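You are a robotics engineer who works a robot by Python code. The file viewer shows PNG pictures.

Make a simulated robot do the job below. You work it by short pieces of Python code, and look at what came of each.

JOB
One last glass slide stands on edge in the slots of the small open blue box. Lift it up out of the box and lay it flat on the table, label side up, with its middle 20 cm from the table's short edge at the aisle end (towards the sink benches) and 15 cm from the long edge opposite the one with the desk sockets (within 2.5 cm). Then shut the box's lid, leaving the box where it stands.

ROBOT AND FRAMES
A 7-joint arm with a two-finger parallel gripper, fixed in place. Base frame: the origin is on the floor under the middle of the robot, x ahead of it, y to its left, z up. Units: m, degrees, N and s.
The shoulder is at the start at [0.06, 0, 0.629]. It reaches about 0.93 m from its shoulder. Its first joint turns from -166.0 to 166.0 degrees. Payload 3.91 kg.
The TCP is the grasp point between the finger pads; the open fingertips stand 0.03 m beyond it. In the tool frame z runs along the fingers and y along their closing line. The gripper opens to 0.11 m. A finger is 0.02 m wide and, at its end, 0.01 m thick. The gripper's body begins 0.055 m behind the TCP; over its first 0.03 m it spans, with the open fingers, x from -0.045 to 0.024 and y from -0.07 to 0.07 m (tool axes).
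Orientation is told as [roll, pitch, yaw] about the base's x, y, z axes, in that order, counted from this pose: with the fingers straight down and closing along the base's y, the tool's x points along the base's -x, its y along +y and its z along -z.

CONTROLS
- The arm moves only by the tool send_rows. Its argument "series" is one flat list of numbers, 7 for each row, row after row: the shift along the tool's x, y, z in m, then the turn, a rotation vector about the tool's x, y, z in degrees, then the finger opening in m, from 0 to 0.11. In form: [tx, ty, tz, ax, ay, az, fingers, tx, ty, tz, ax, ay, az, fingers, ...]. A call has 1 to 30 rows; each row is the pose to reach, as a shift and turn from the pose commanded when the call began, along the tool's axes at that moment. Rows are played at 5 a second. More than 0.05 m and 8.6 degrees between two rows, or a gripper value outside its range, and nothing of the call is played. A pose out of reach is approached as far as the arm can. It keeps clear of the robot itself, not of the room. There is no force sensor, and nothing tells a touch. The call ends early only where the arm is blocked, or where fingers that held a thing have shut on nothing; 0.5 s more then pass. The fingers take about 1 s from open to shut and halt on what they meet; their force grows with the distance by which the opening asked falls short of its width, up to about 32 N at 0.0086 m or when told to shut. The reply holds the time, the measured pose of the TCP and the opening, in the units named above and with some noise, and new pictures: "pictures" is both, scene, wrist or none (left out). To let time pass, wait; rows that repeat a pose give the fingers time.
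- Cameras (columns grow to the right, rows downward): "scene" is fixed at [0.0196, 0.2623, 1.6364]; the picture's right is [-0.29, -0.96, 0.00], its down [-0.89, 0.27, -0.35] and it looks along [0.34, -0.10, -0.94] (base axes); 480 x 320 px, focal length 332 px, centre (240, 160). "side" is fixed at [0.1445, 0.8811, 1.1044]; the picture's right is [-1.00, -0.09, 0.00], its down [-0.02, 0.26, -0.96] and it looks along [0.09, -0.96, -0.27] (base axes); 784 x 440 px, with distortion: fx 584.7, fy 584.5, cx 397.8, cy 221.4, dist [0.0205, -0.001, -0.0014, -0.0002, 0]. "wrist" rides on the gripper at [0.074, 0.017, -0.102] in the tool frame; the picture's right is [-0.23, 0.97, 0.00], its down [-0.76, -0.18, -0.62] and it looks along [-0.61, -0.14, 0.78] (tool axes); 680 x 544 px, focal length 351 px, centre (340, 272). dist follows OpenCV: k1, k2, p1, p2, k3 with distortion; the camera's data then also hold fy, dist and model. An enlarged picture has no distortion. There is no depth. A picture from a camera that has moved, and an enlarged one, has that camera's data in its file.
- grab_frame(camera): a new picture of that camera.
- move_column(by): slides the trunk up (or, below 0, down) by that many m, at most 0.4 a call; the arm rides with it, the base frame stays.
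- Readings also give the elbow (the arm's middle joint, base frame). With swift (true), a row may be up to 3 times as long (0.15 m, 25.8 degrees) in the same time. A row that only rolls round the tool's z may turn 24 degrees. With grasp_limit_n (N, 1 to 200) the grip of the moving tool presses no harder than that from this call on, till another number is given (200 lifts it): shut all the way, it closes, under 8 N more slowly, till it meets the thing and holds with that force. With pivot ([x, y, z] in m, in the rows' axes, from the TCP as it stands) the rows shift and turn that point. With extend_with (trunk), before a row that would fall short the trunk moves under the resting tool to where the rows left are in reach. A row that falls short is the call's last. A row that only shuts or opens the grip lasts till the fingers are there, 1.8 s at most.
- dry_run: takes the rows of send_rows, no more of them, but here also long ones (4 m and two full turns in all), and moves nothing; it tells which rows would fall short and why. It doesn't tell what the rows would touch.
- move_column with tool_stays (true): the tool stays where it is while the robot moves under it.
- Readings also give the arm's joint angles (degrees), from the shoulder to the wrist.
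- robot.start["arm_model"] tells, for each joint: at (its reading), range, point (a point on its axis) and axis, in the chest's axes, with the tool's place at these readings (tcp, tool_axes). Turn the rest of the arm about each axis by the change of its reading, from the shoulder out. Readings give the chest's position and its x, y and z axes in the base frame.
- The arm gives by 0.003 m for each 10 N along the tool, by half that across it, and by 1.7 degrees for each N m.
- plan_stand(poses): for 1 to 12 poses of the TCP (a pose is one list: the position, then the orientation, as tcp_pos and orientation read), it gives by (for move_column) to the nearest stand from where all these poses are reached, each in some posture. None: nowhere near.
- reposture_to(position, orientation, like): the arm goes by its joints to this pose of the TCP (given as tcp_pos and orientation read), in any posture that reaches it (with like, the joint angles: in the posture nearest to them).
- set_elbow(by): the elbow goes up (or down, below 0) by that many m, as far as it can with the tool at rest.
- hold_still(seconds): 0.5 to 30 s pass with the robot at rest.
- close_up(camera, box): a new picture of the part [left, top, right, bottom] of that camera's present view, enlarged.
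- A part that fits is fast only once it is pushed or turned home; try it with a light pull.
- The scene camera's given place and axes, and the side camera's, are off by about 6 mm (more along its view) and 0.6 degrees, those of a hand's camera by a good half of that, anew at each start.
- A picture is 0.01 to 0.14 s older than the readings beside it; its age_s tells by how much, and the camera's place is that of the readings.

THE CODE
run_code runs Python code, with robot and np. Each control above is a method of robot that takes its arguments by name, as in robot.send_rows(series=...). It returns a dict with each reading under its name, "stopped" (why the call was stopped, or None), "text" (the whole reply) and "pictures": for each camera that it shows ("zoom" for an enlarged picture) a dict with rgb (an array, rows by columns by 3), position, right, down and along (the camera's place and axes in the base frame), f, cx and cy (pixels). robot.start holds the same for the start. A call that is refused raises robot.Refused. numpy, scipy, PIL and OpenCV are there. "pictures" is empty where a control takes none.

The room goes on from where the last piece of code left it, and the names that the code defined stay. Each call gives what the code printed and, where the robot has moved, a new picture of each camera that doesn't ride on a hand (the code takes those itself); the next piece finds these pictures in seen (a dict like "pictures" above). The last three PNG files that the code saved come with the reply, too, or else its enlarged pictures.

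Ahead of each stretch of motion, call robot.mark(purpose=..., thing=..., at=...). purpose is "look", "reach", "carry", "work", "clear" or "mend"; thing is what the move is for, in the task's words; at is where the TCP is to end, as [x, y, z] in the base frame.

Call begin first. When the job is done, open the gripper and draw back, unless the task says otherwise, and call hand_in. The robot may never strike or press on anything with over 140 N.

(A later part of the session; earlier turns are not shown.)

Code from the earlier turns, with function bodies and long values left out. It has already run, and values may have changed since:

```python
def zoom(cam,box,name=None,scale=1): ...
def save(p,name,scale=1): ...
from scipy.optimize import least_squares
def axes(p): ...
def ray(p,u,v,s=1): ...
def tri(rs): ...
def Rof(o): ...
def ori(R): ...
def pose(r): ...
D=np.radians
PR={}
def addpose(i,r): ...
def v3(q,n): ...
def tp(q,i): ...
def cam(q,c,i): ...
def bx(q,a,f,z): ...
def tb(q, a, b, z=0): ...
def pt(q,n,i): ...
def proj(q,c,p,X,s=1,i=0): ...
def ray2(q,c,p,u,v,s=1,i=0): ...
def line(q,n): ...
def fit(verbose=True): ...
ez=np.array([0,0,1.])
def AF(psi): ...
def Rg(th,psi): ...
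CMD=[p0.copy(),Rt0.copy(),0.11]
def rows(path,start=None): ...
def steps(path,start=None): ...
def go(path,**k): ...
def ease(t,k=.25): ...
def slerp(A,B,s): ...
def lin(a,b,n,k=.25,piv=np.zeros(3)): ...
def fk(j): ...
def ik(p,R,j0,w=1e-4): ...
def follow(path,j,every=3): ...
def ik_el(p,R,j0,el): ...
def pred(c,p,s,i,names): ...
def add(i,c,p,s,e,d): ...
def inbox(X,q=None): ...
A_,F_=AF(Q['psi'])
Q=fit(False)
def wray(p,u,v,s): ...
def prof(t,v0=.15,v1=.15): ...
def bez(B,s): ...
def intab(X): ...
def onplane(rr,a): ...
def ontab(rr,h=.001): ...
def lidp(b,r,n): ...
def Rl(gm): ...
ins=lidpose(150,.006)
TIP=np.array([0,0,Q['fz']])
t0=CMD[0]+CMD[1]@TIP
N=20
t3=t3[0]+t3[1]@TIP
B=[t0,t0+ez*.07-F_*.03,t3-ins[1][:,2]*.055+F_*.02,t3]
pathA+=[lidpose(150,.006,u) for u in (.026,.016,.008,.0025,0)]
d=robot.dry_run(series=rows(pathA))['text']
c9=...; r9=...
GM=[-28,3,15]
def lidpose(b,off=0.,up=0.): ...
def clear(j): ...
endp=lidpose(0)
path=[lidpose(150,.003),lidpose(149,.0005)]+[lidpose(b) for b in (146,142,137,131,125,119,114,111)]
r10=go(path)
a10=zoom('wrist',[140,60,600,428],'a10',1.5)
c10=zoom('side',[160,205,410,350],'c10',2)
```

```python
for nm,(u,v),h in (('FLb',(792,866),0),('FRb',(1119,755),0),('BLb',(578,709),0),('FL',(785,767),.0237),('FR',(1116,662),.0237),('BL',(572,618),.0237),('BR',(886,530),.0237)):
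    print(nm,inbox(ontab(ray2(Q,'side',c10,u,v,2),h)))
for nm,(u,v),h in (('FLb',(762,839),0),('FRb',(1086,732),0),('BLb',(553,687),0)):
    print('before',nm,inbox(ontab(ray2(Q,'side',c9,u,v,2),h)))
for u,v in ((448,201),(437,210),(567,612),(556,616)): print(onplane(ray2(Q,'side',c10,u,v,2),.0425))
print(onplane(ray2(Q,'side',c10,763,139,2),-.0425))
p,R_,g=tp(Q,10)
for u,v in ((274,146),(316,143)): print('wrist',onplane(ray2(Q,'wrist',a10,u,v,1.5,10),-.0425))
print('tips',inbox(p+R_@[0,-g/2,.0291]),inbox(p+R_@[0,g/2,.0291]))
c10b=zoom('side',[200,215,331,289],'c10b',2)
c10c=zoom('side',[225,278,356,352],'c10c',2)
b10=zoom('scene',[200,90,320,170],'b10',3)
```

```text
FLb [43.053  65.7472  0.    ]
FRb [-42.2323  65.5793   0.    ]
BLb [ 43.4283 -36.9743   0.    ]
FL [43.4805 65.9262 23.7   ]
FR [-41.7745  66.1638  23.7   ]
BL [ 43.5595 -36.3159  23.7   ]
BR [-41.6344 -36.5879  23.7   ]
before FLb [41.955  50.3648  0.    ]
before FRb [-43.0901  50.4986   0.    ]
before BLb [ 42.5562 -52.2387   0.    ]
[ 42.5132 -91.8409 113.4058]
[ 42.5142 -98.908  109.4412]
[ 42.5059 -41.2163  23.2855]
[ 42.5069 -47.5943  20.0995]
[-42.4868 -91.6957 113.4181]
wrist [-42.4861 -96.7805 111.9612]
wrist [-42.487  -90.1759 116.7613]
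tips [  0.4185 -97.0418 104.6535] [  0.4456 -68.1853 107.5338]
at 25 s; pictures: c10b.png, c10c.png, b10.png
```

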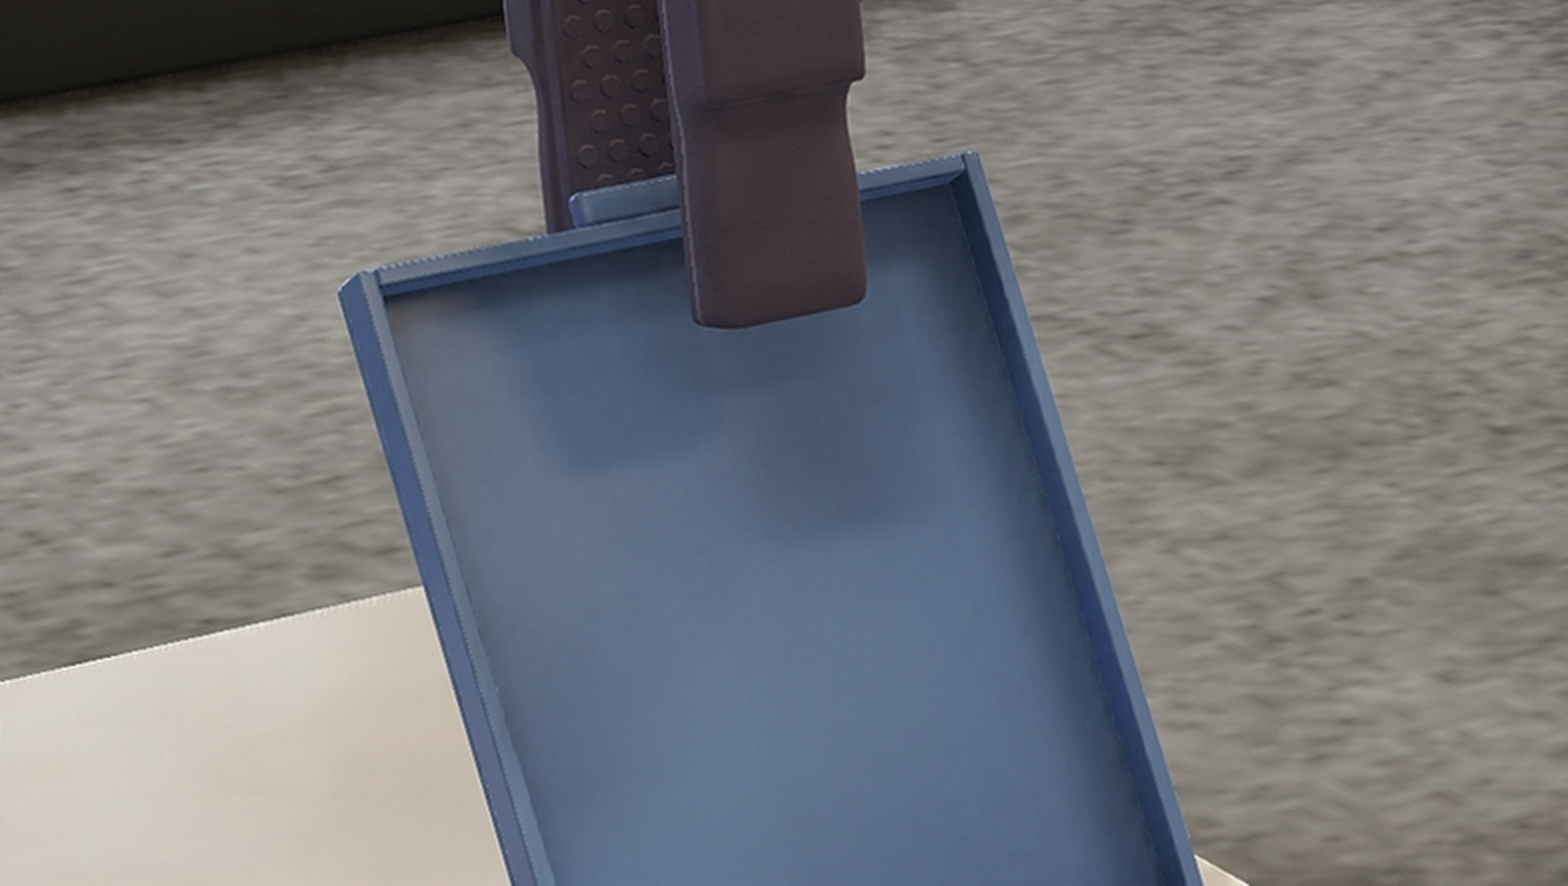

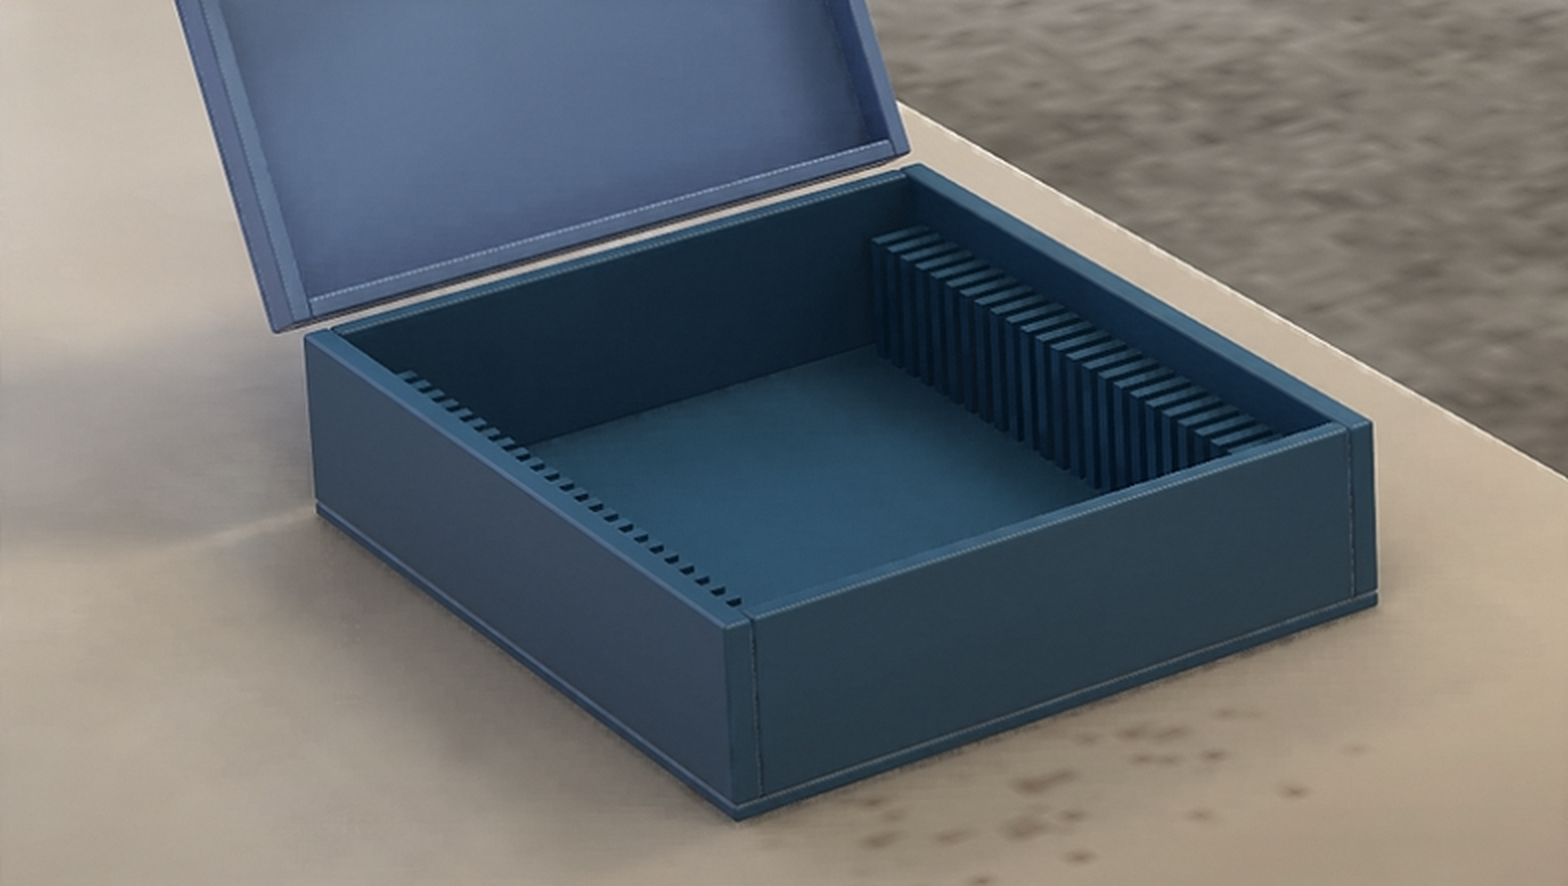

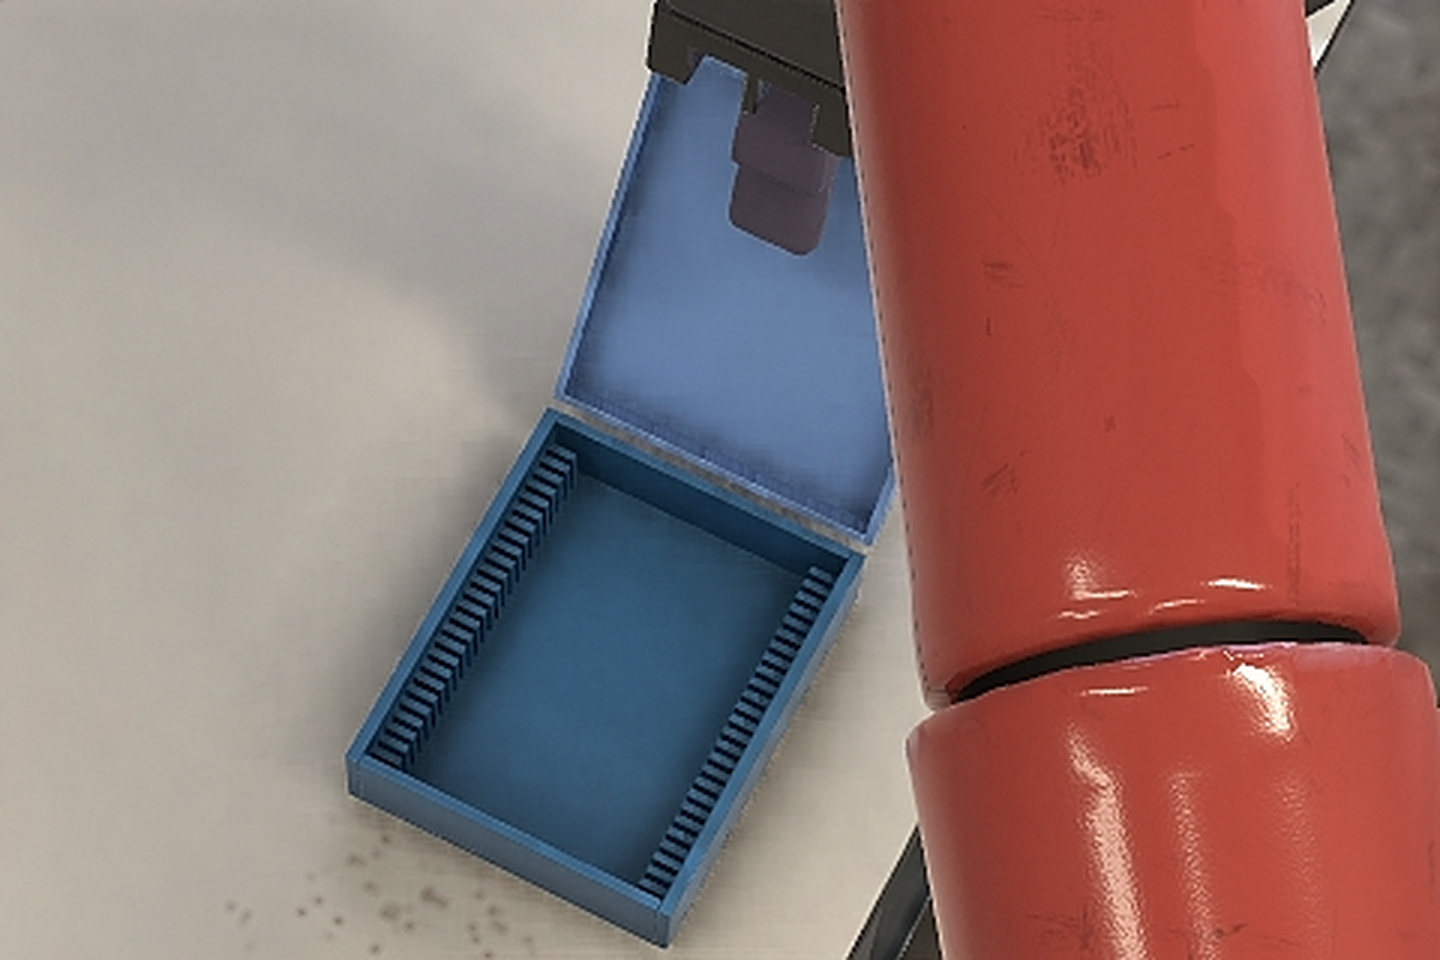

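```python
H=np.array([-.053+.0152,.0235]); print(lidp(119.5,.1045,.0082))
def lp2(b,gm,d,g=.028,dn=0.):
    ty=np.array([np.cos(D(gm)),np.sin(D(gm))]); tz=np.array([np.sin(D(gm)),-np.cos(D(gm))])
    E=lidp(b,.1045,.0082+dn)+tz*d if gm-(b-90)<0 else lidp(b,.1045-d,.0082+dn)
    R=Rl(gm); return (bx(Q,0,E[0],E[1])-R@np.array([0,-.029/2,Q['fz']]),R,g)
so=least_squares(lambda x:(lp2(x[0],5.64,x[1]/1000)[0]-CMD[0])*1000,[119.5,6]); b0,d0=so.x; print(so.x,so.fun)
path=[lp2(b0-db,5.64-db*.05,d0/1000+db*.00008) for db in (1.5,3.5,5.5,7.5)]
robot.mark(purpose='work',thing="box's lid",at=[float(v) for v in lp2(0,-18,.0125)[0]])
r11=go(path); addpose(11,r11)
for n in PR: Q.setdefault(n,PR[n][0])
a11=zoom('wrist',[140,60,600,428],'a11',1.5)
c11=zoom('side',[160,205,410,350],'c11',2)
```

```text
[-0.0964  0.1104]
[120.4007   5.4693] [-0.0001 -0.0001 -0.    ]
clock: 25.8
tcp_pos: [0.4283, 0.0703, 0.8822]
orientation: [5.3, 0.4, 45.0]
finger_gap: 0.029
joint angles: [96.8, -16.8, 84.3, 80.9, 20.0, 104.8, -53.9]
elbow: [0.1096, 0.0984, 0.9897]
joints allow a turn about the tool's z of: [240.0, -130.0]
trunk travel left (down, up): [-0.184, 0.006]
chest position: [0.001, 0.0014, 0.6295]
chest axes: [[1.0, 0.0, -0.0012], [0.0, 1.0, -0.002], [0.0012, 0.002, 1.0]]
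stopped None err mm [1.0272 1.2288 0.6822] deg [-0.2583  0.3074 -0.0721]
at 26 s; pictures: scene, side, a11.png, c11.png
```

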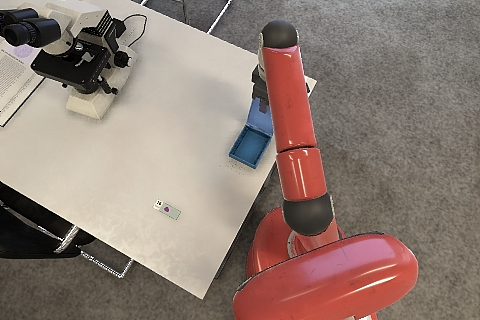

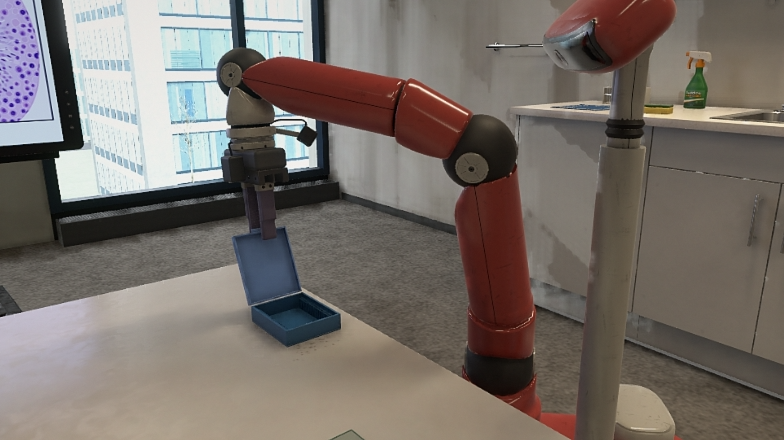

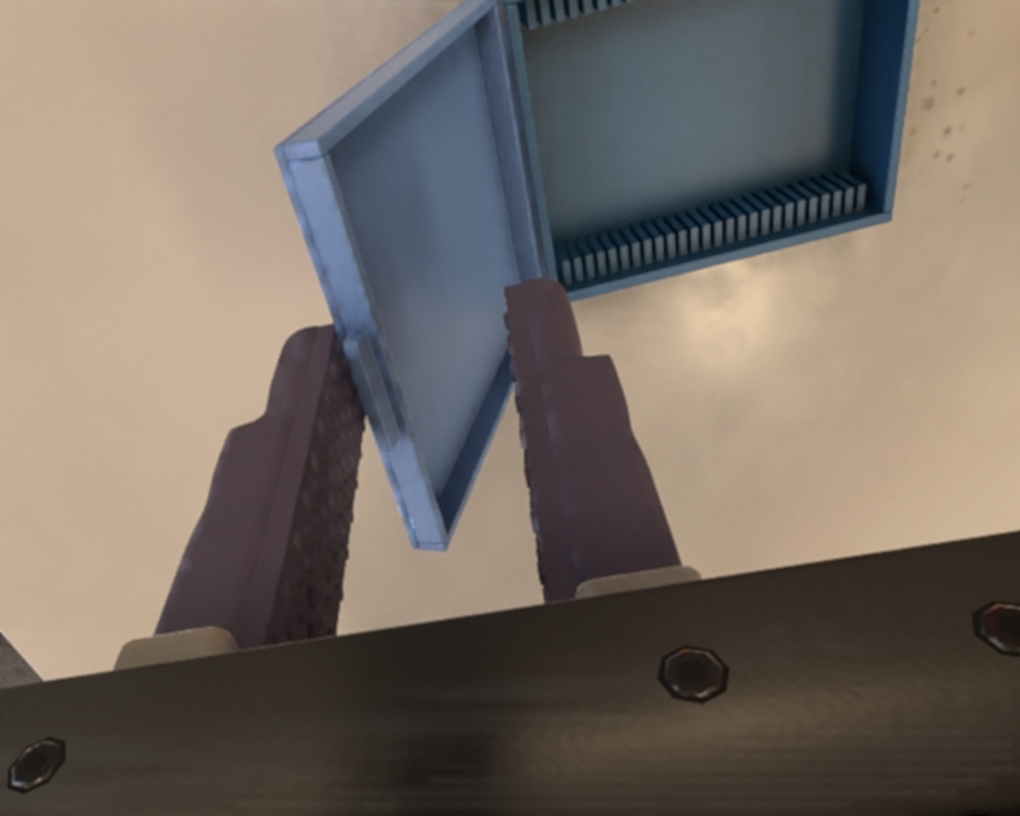

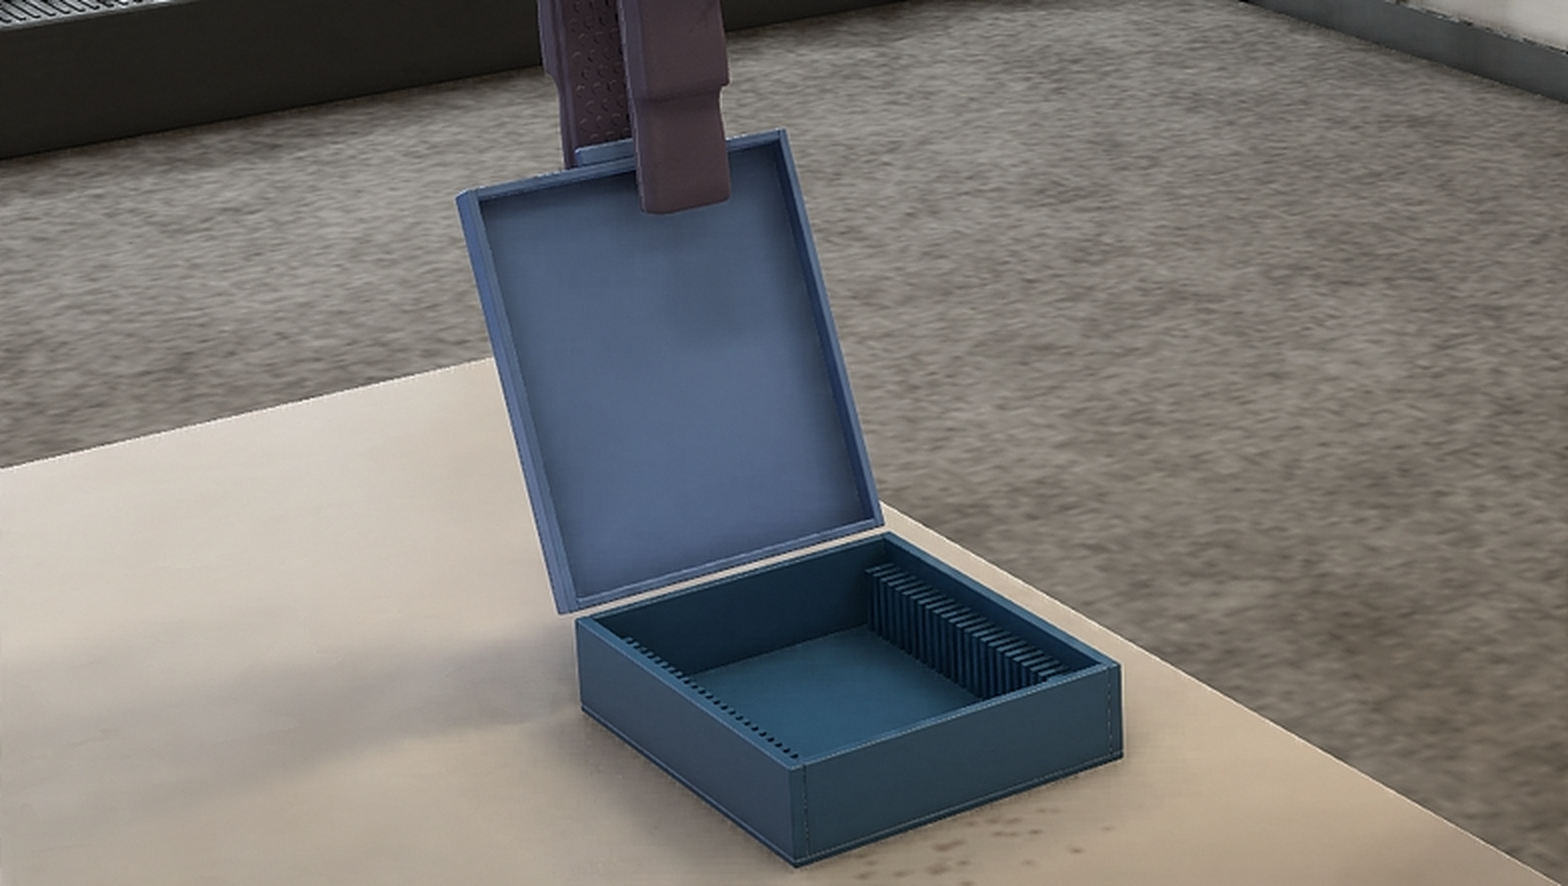

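```python
def boxshift(p,pts):
    ref=[(762,839),(1086,732),(553,687)]
    d=[inbox(ontab(ray2(Q,'side',p,u,v,2),0))-inbox(ontab(ray2(Q,'side',c9,*r_,2),0)) for (u,v),r_ in zip(pts,ref)]; print(np.array(d)); return np.mean(d,0)
sh=boxshift(c11,[(796,870),(1124,758),(582,712)])
H=np.array([-.053+sh[1]/1000,.0235]); g0=5.64-7.5*.05
so=least_squares(lambda x:(lp2(x[0],g0,x[1]/1000)[0]-CMD[0])*1000,[114,6]); b0,d0=so.x; print(so.x)
bs_=[b0-1.5,b0-3.5,b0-6,b0-8.5,b0-11,100,97,94,90.5,87,83,79,75,71.5,70]
path=[lp2(b,np.interp(b,[0,b0],[-16,g0]),np.interp(b,[70,98],[.013,d0/1000])) for b in bs_]
print(robot.dry_run(series=rows(path))['text'])
r12=go(path); addpose(12,r12)
for n in PR: Q.setdefault(n,PR[n][0])
a12=zoom('wrist',[140,60,600,428],'a12',1.5)
c12=zoom('side',[160,205,410,350],'c12',2)
```

```text
[[ 1.332  17.5598  0.    ]
 [ 0.8437 17.119   0.    ]
 [ 0.8806 17.4028 -0.    ]]
[114.176    4.9684]
every row is in reach
clock: 29.0
tcp_pos: [0.3721, 0.1246, 0.8818]
orientation: [-2.8, 0.1, 45.1]
finger_gap: 0.029
joint angles: [69.7, -27.3, 59.3, 89.6, 22.2, 101.7, -52.8]
elbow: [0.0385, 0.1562, 0.9722]
joints allow a turn about the tool's z of: [240.0, -140.0]
trunk travel left (down, up): [-0.184, 0.006]
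chest position: [0.0004, 0.0017, 0.629]
chest axes: [[1.0, 0.0, -0.0005], [0.0, 1.0, -0.0025], [0.0005, 0.0025, 1.0]]
stopped None err mm [-0.2174  0.6962  0.5206] deg [0.044  0.1858 0.0279]
at 29 s; pictures: scene, side, a12.png, c12.png
```

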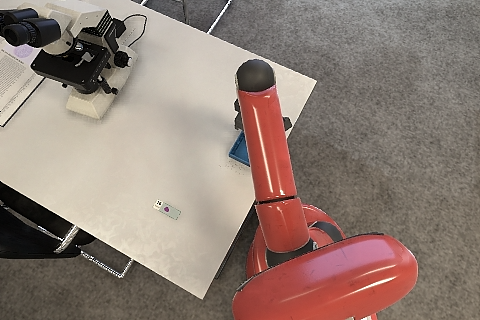

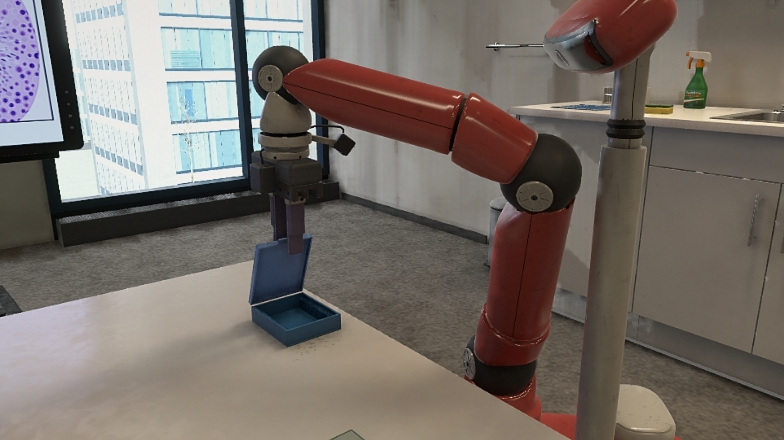

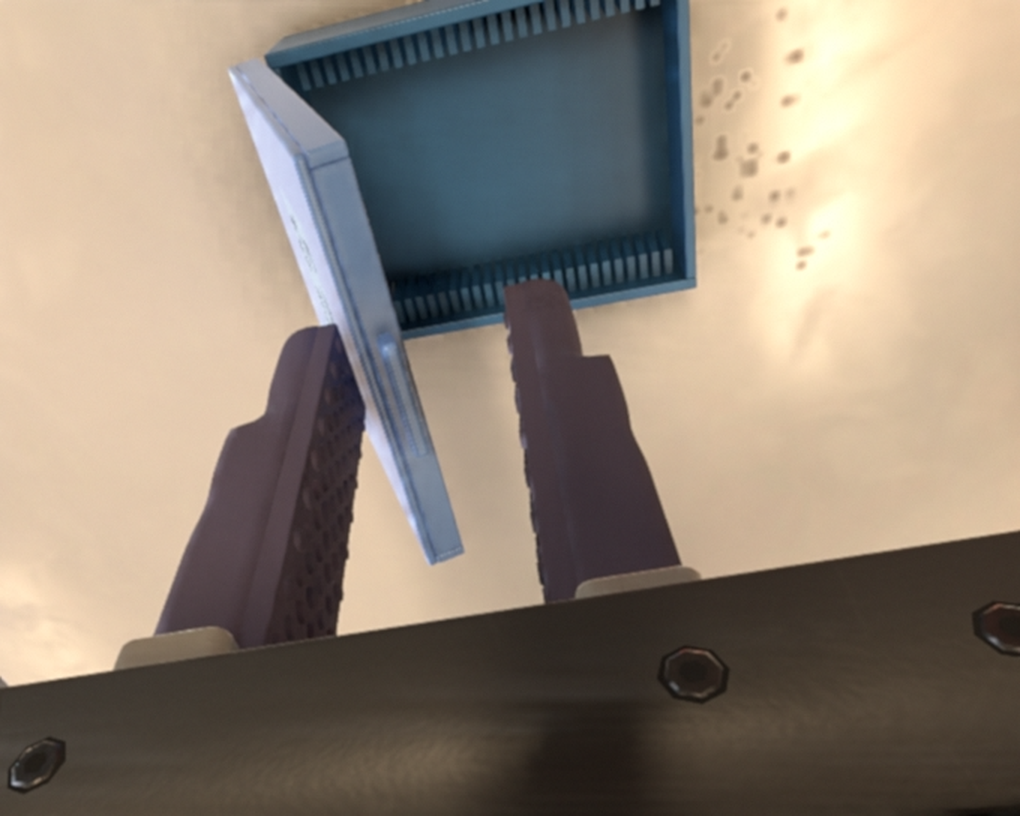

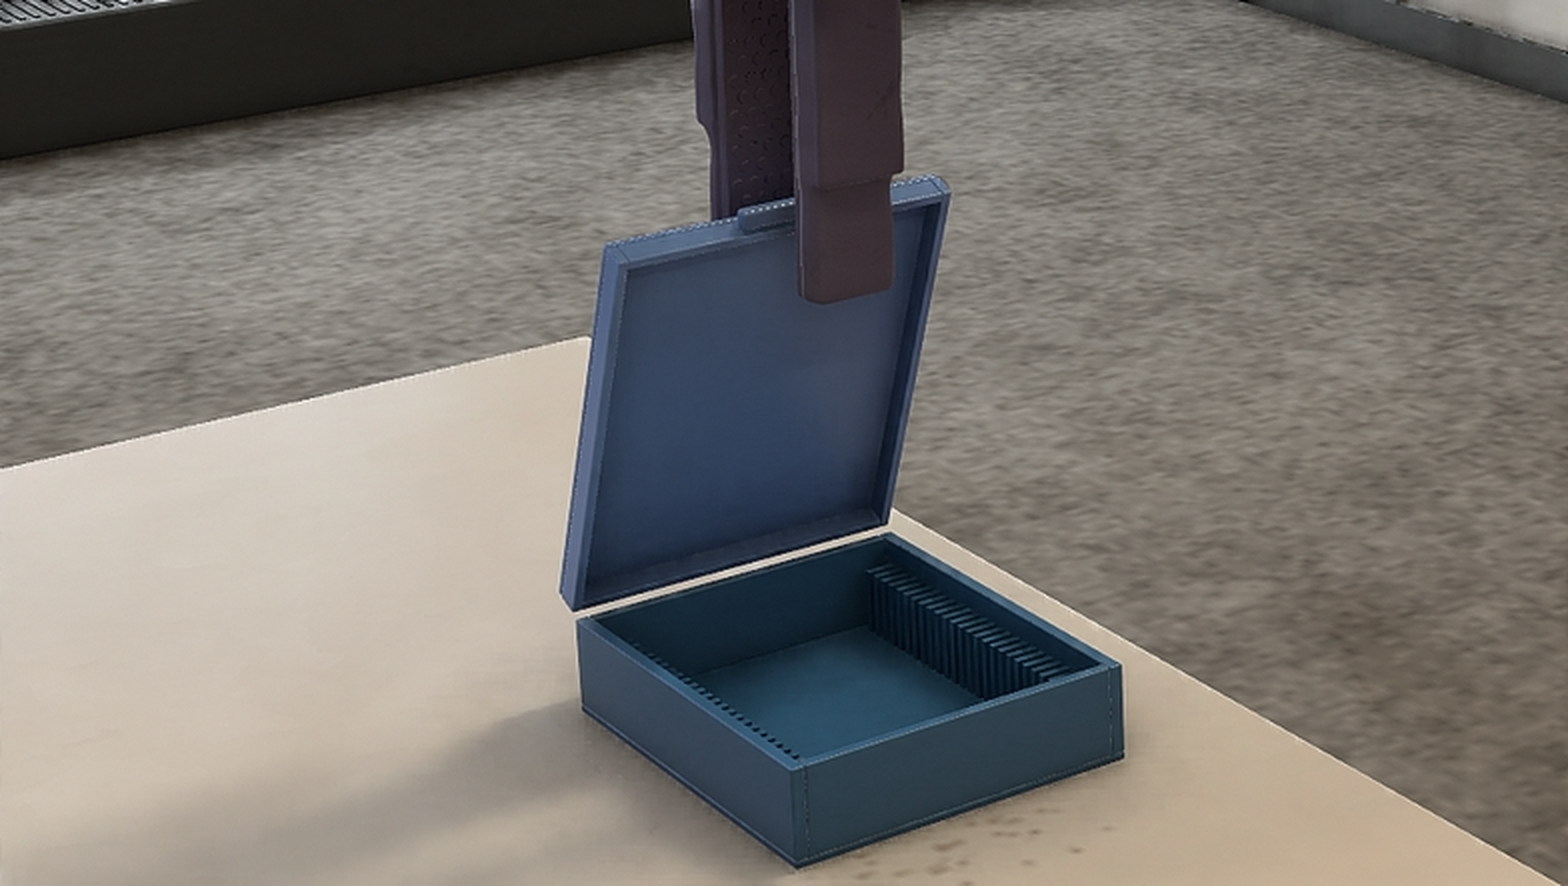

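```python
g1=float(np.interp(70,[0,b0],[-16,g0]))
bs_=[68,64,59,54,48,42,36,30,24,18,12,7,3,1,0]
path=[lp2(b,np.interp(b,[0,70],[-10,g1]),np.interp(b,[0,70],[.016,.013])) for b in bs_]
back=(path[-1][0]-F_*.018,path[-1][1],path[-1][2])
d=robot.dry_run(series=rows(path+[back]))['text']; print(d)
if d.startswith('every'):
    robot.mark(purpose='work',thing="box's lid",at=[float(v) for v in path[-1][0]])
    r13=go(path); addpose(13,r13)
    for n in PR: Q.setdefault(n,PR[n][0])
    a13=robot.grab_frame(camera='wrist')['pictures']['wrist']; save(a13,'a13',1.5)
    c13=zoom('side',[160,205,410,350],'c13',2)
    c13c=zoom('side',[225,278,356,352],'c13c',2)
```

```text
every row is in reach
clock: 33.4
tcp_pos: [0.3238, 0.1731, 0.7999]
orientation: [-9.7, -0.1, 45.0]
finger_gap: 0.029
joint angles: [23.4, -20.1, 46.2, 108.4, 5.7, 81.7, -24.1]
elbow: [-0.0232, 0.0664, 0.9872]
joints allow a turn about the tool's z of: [10.0, -160.0]
trunk travel left (down, up): [-0.184, 0.006]
chest position: [0.0002, 0.0014, 0.6294]
chest axes: [[1.0, 0.0, -0.0001], [0.0, 1.0, -0.0021], [0.0001, 0.0021, 1.0]]
stopped None err mm [-0.1944  0.9813  1.3791] deg [ 0.2828  0.1416 -0.0717]
at 33 s; pictures: scene, side, a13.png, c13.png, c13c.png
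```

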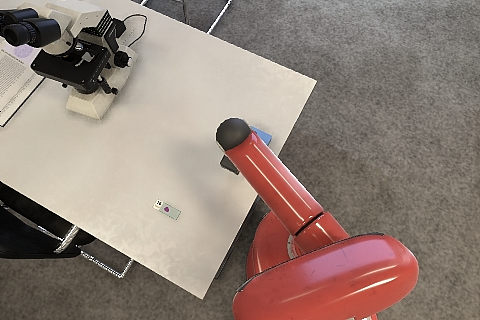

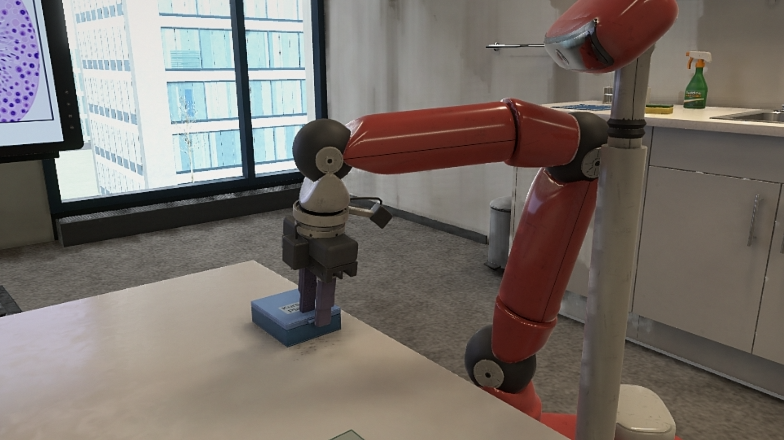

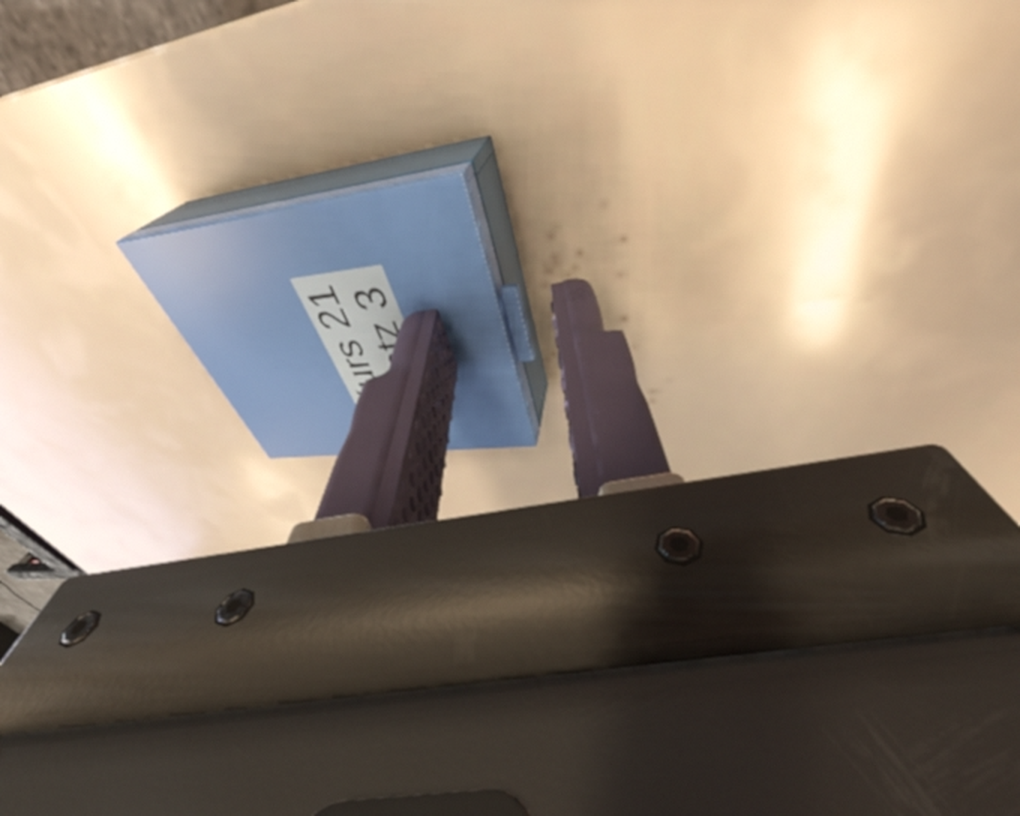

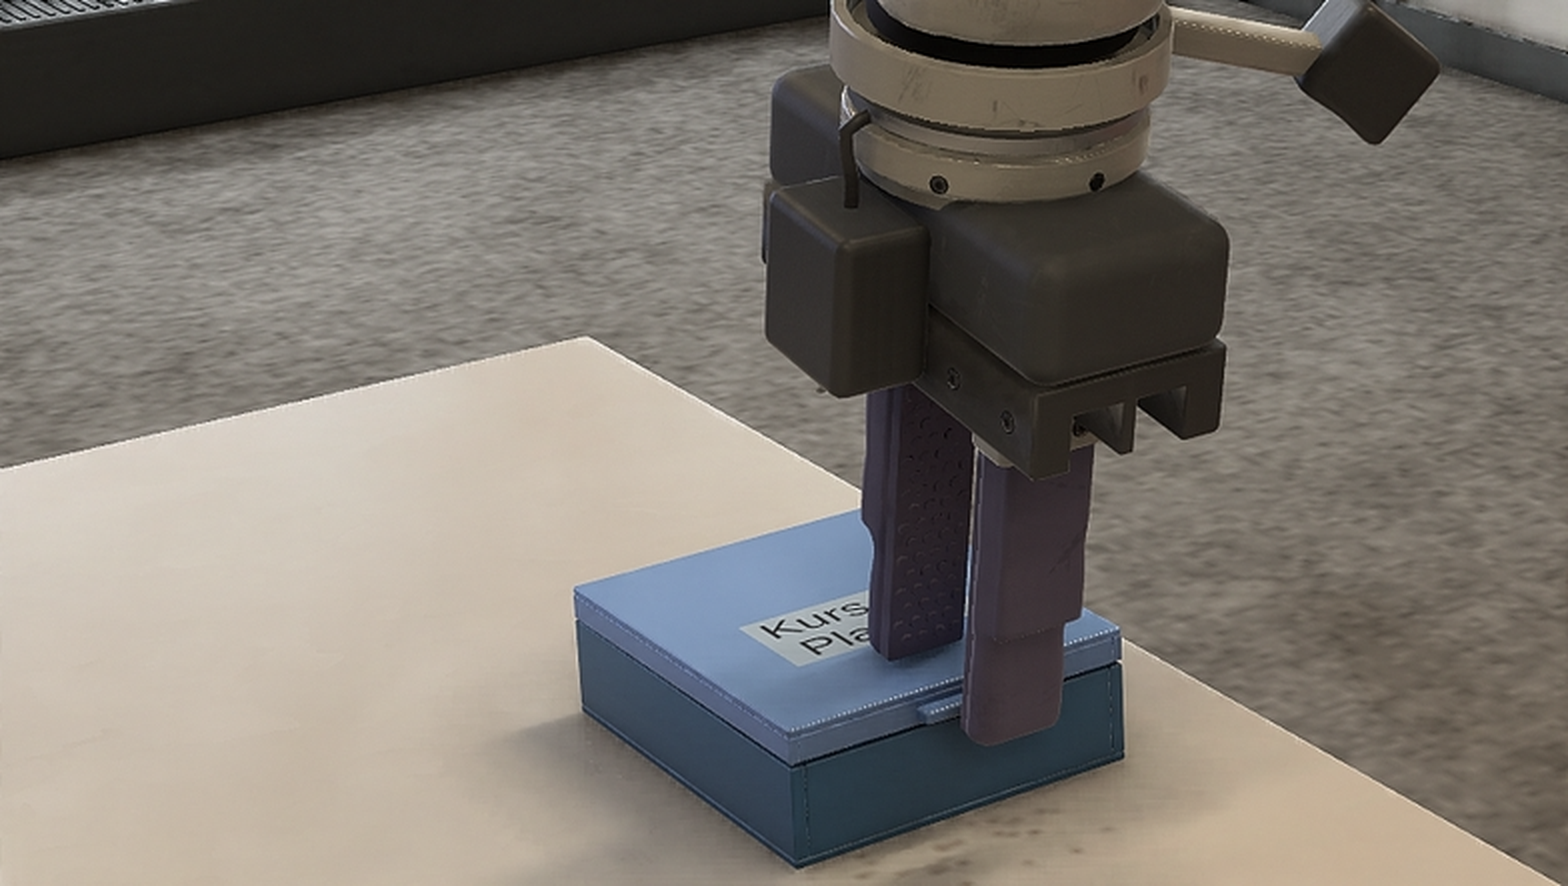

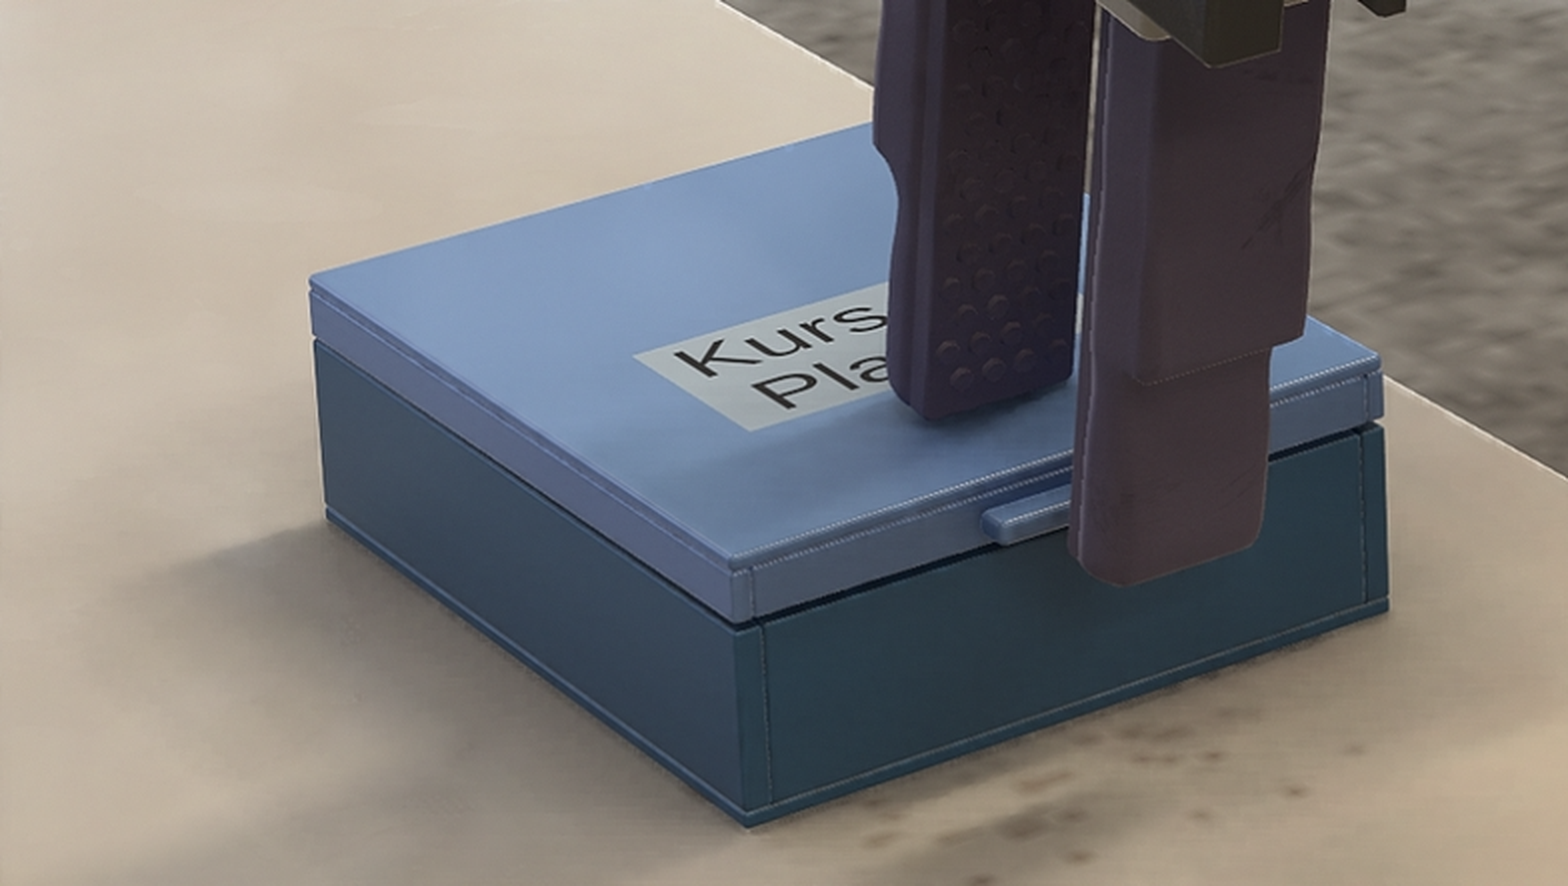

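```python
pr=(CMD[0]-ez*.002,CMD[1].copy(),CMD[2])
robot.mark(purpose='work',thing="box's lid",at=[float(v) for v in pr[0]])
go([pr])
c14p=zoom('side',[225,278,356,352],'c14p',2)
bk=(CMD[0]-F_*.0178-A_*.001,CMD[1].copy(),CMD[2])
robot.mark(purpose='mend',thing="blue box",at=[float(v) for v in bk[0]])
r14=go(lin(CMD,bk,5,k=.3))
c14=zoom('side',[160,205,410,350],'c14',2)
c14c=zoom('side',[225,270,356,346],'c14c',2)
```

```text
clock: 34.0
tcp_pos: [0.3234, 0.1721, 0.7981]
orientation: [-10.3, 0.0, 45.0]
finger_gap: 0.0294
joint angles: [23.5, -20.1, 46.6, 108.5, 5.1, 81.6, -23.7]
elbow: [-0.0232, 0.0664, 0.9872]
joints allow a turn about the tool's z of: [0.0, -160.0]
trunk travel left (down, up): [-0.184, 0.006]
chest position: [0.0001, 0.0014, 0.6295]
chest axes: [[1.0, 0.0, 0.0], [0.0, 1.0, -0.0021], [0.0, 0.0021, 1.0]]
stopped None err mm [-0.5944 -0.0187  1.5791] deg [-0.212  -0.2123 -0.0719]
clock: 35.3
tcp_pos: [0.3341, 0.1599, 0.7981]
orientation: [-10.3, 0.0, 45.0]
finger_gap: 0.0292
joint angles: [23.9, -19.0, 45.4, 108.4, 4.2, 80.9, -25.2]
elbow: [-0.0189, 0.0638, 0.9907]
joints allow a turn about the tool's z of: [10.0, -160.0]
trunk travel left (down, up): [-0.184, 0.006]
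chest position: [0.0005, 0.0016, 0.6296]
chest axes: [[1.0, 0.0, 0.0004], [0.0, 1.0, -0.0021], [-0.0004, 0.0021, 1.0]]
stopped None err mm [-1.7905  1.06    1.5791] deg [-0.212  -0.2123 -0.0719]
at 35 s; pictures: scene, side, c14p.png, c14.png, c14c.png
```

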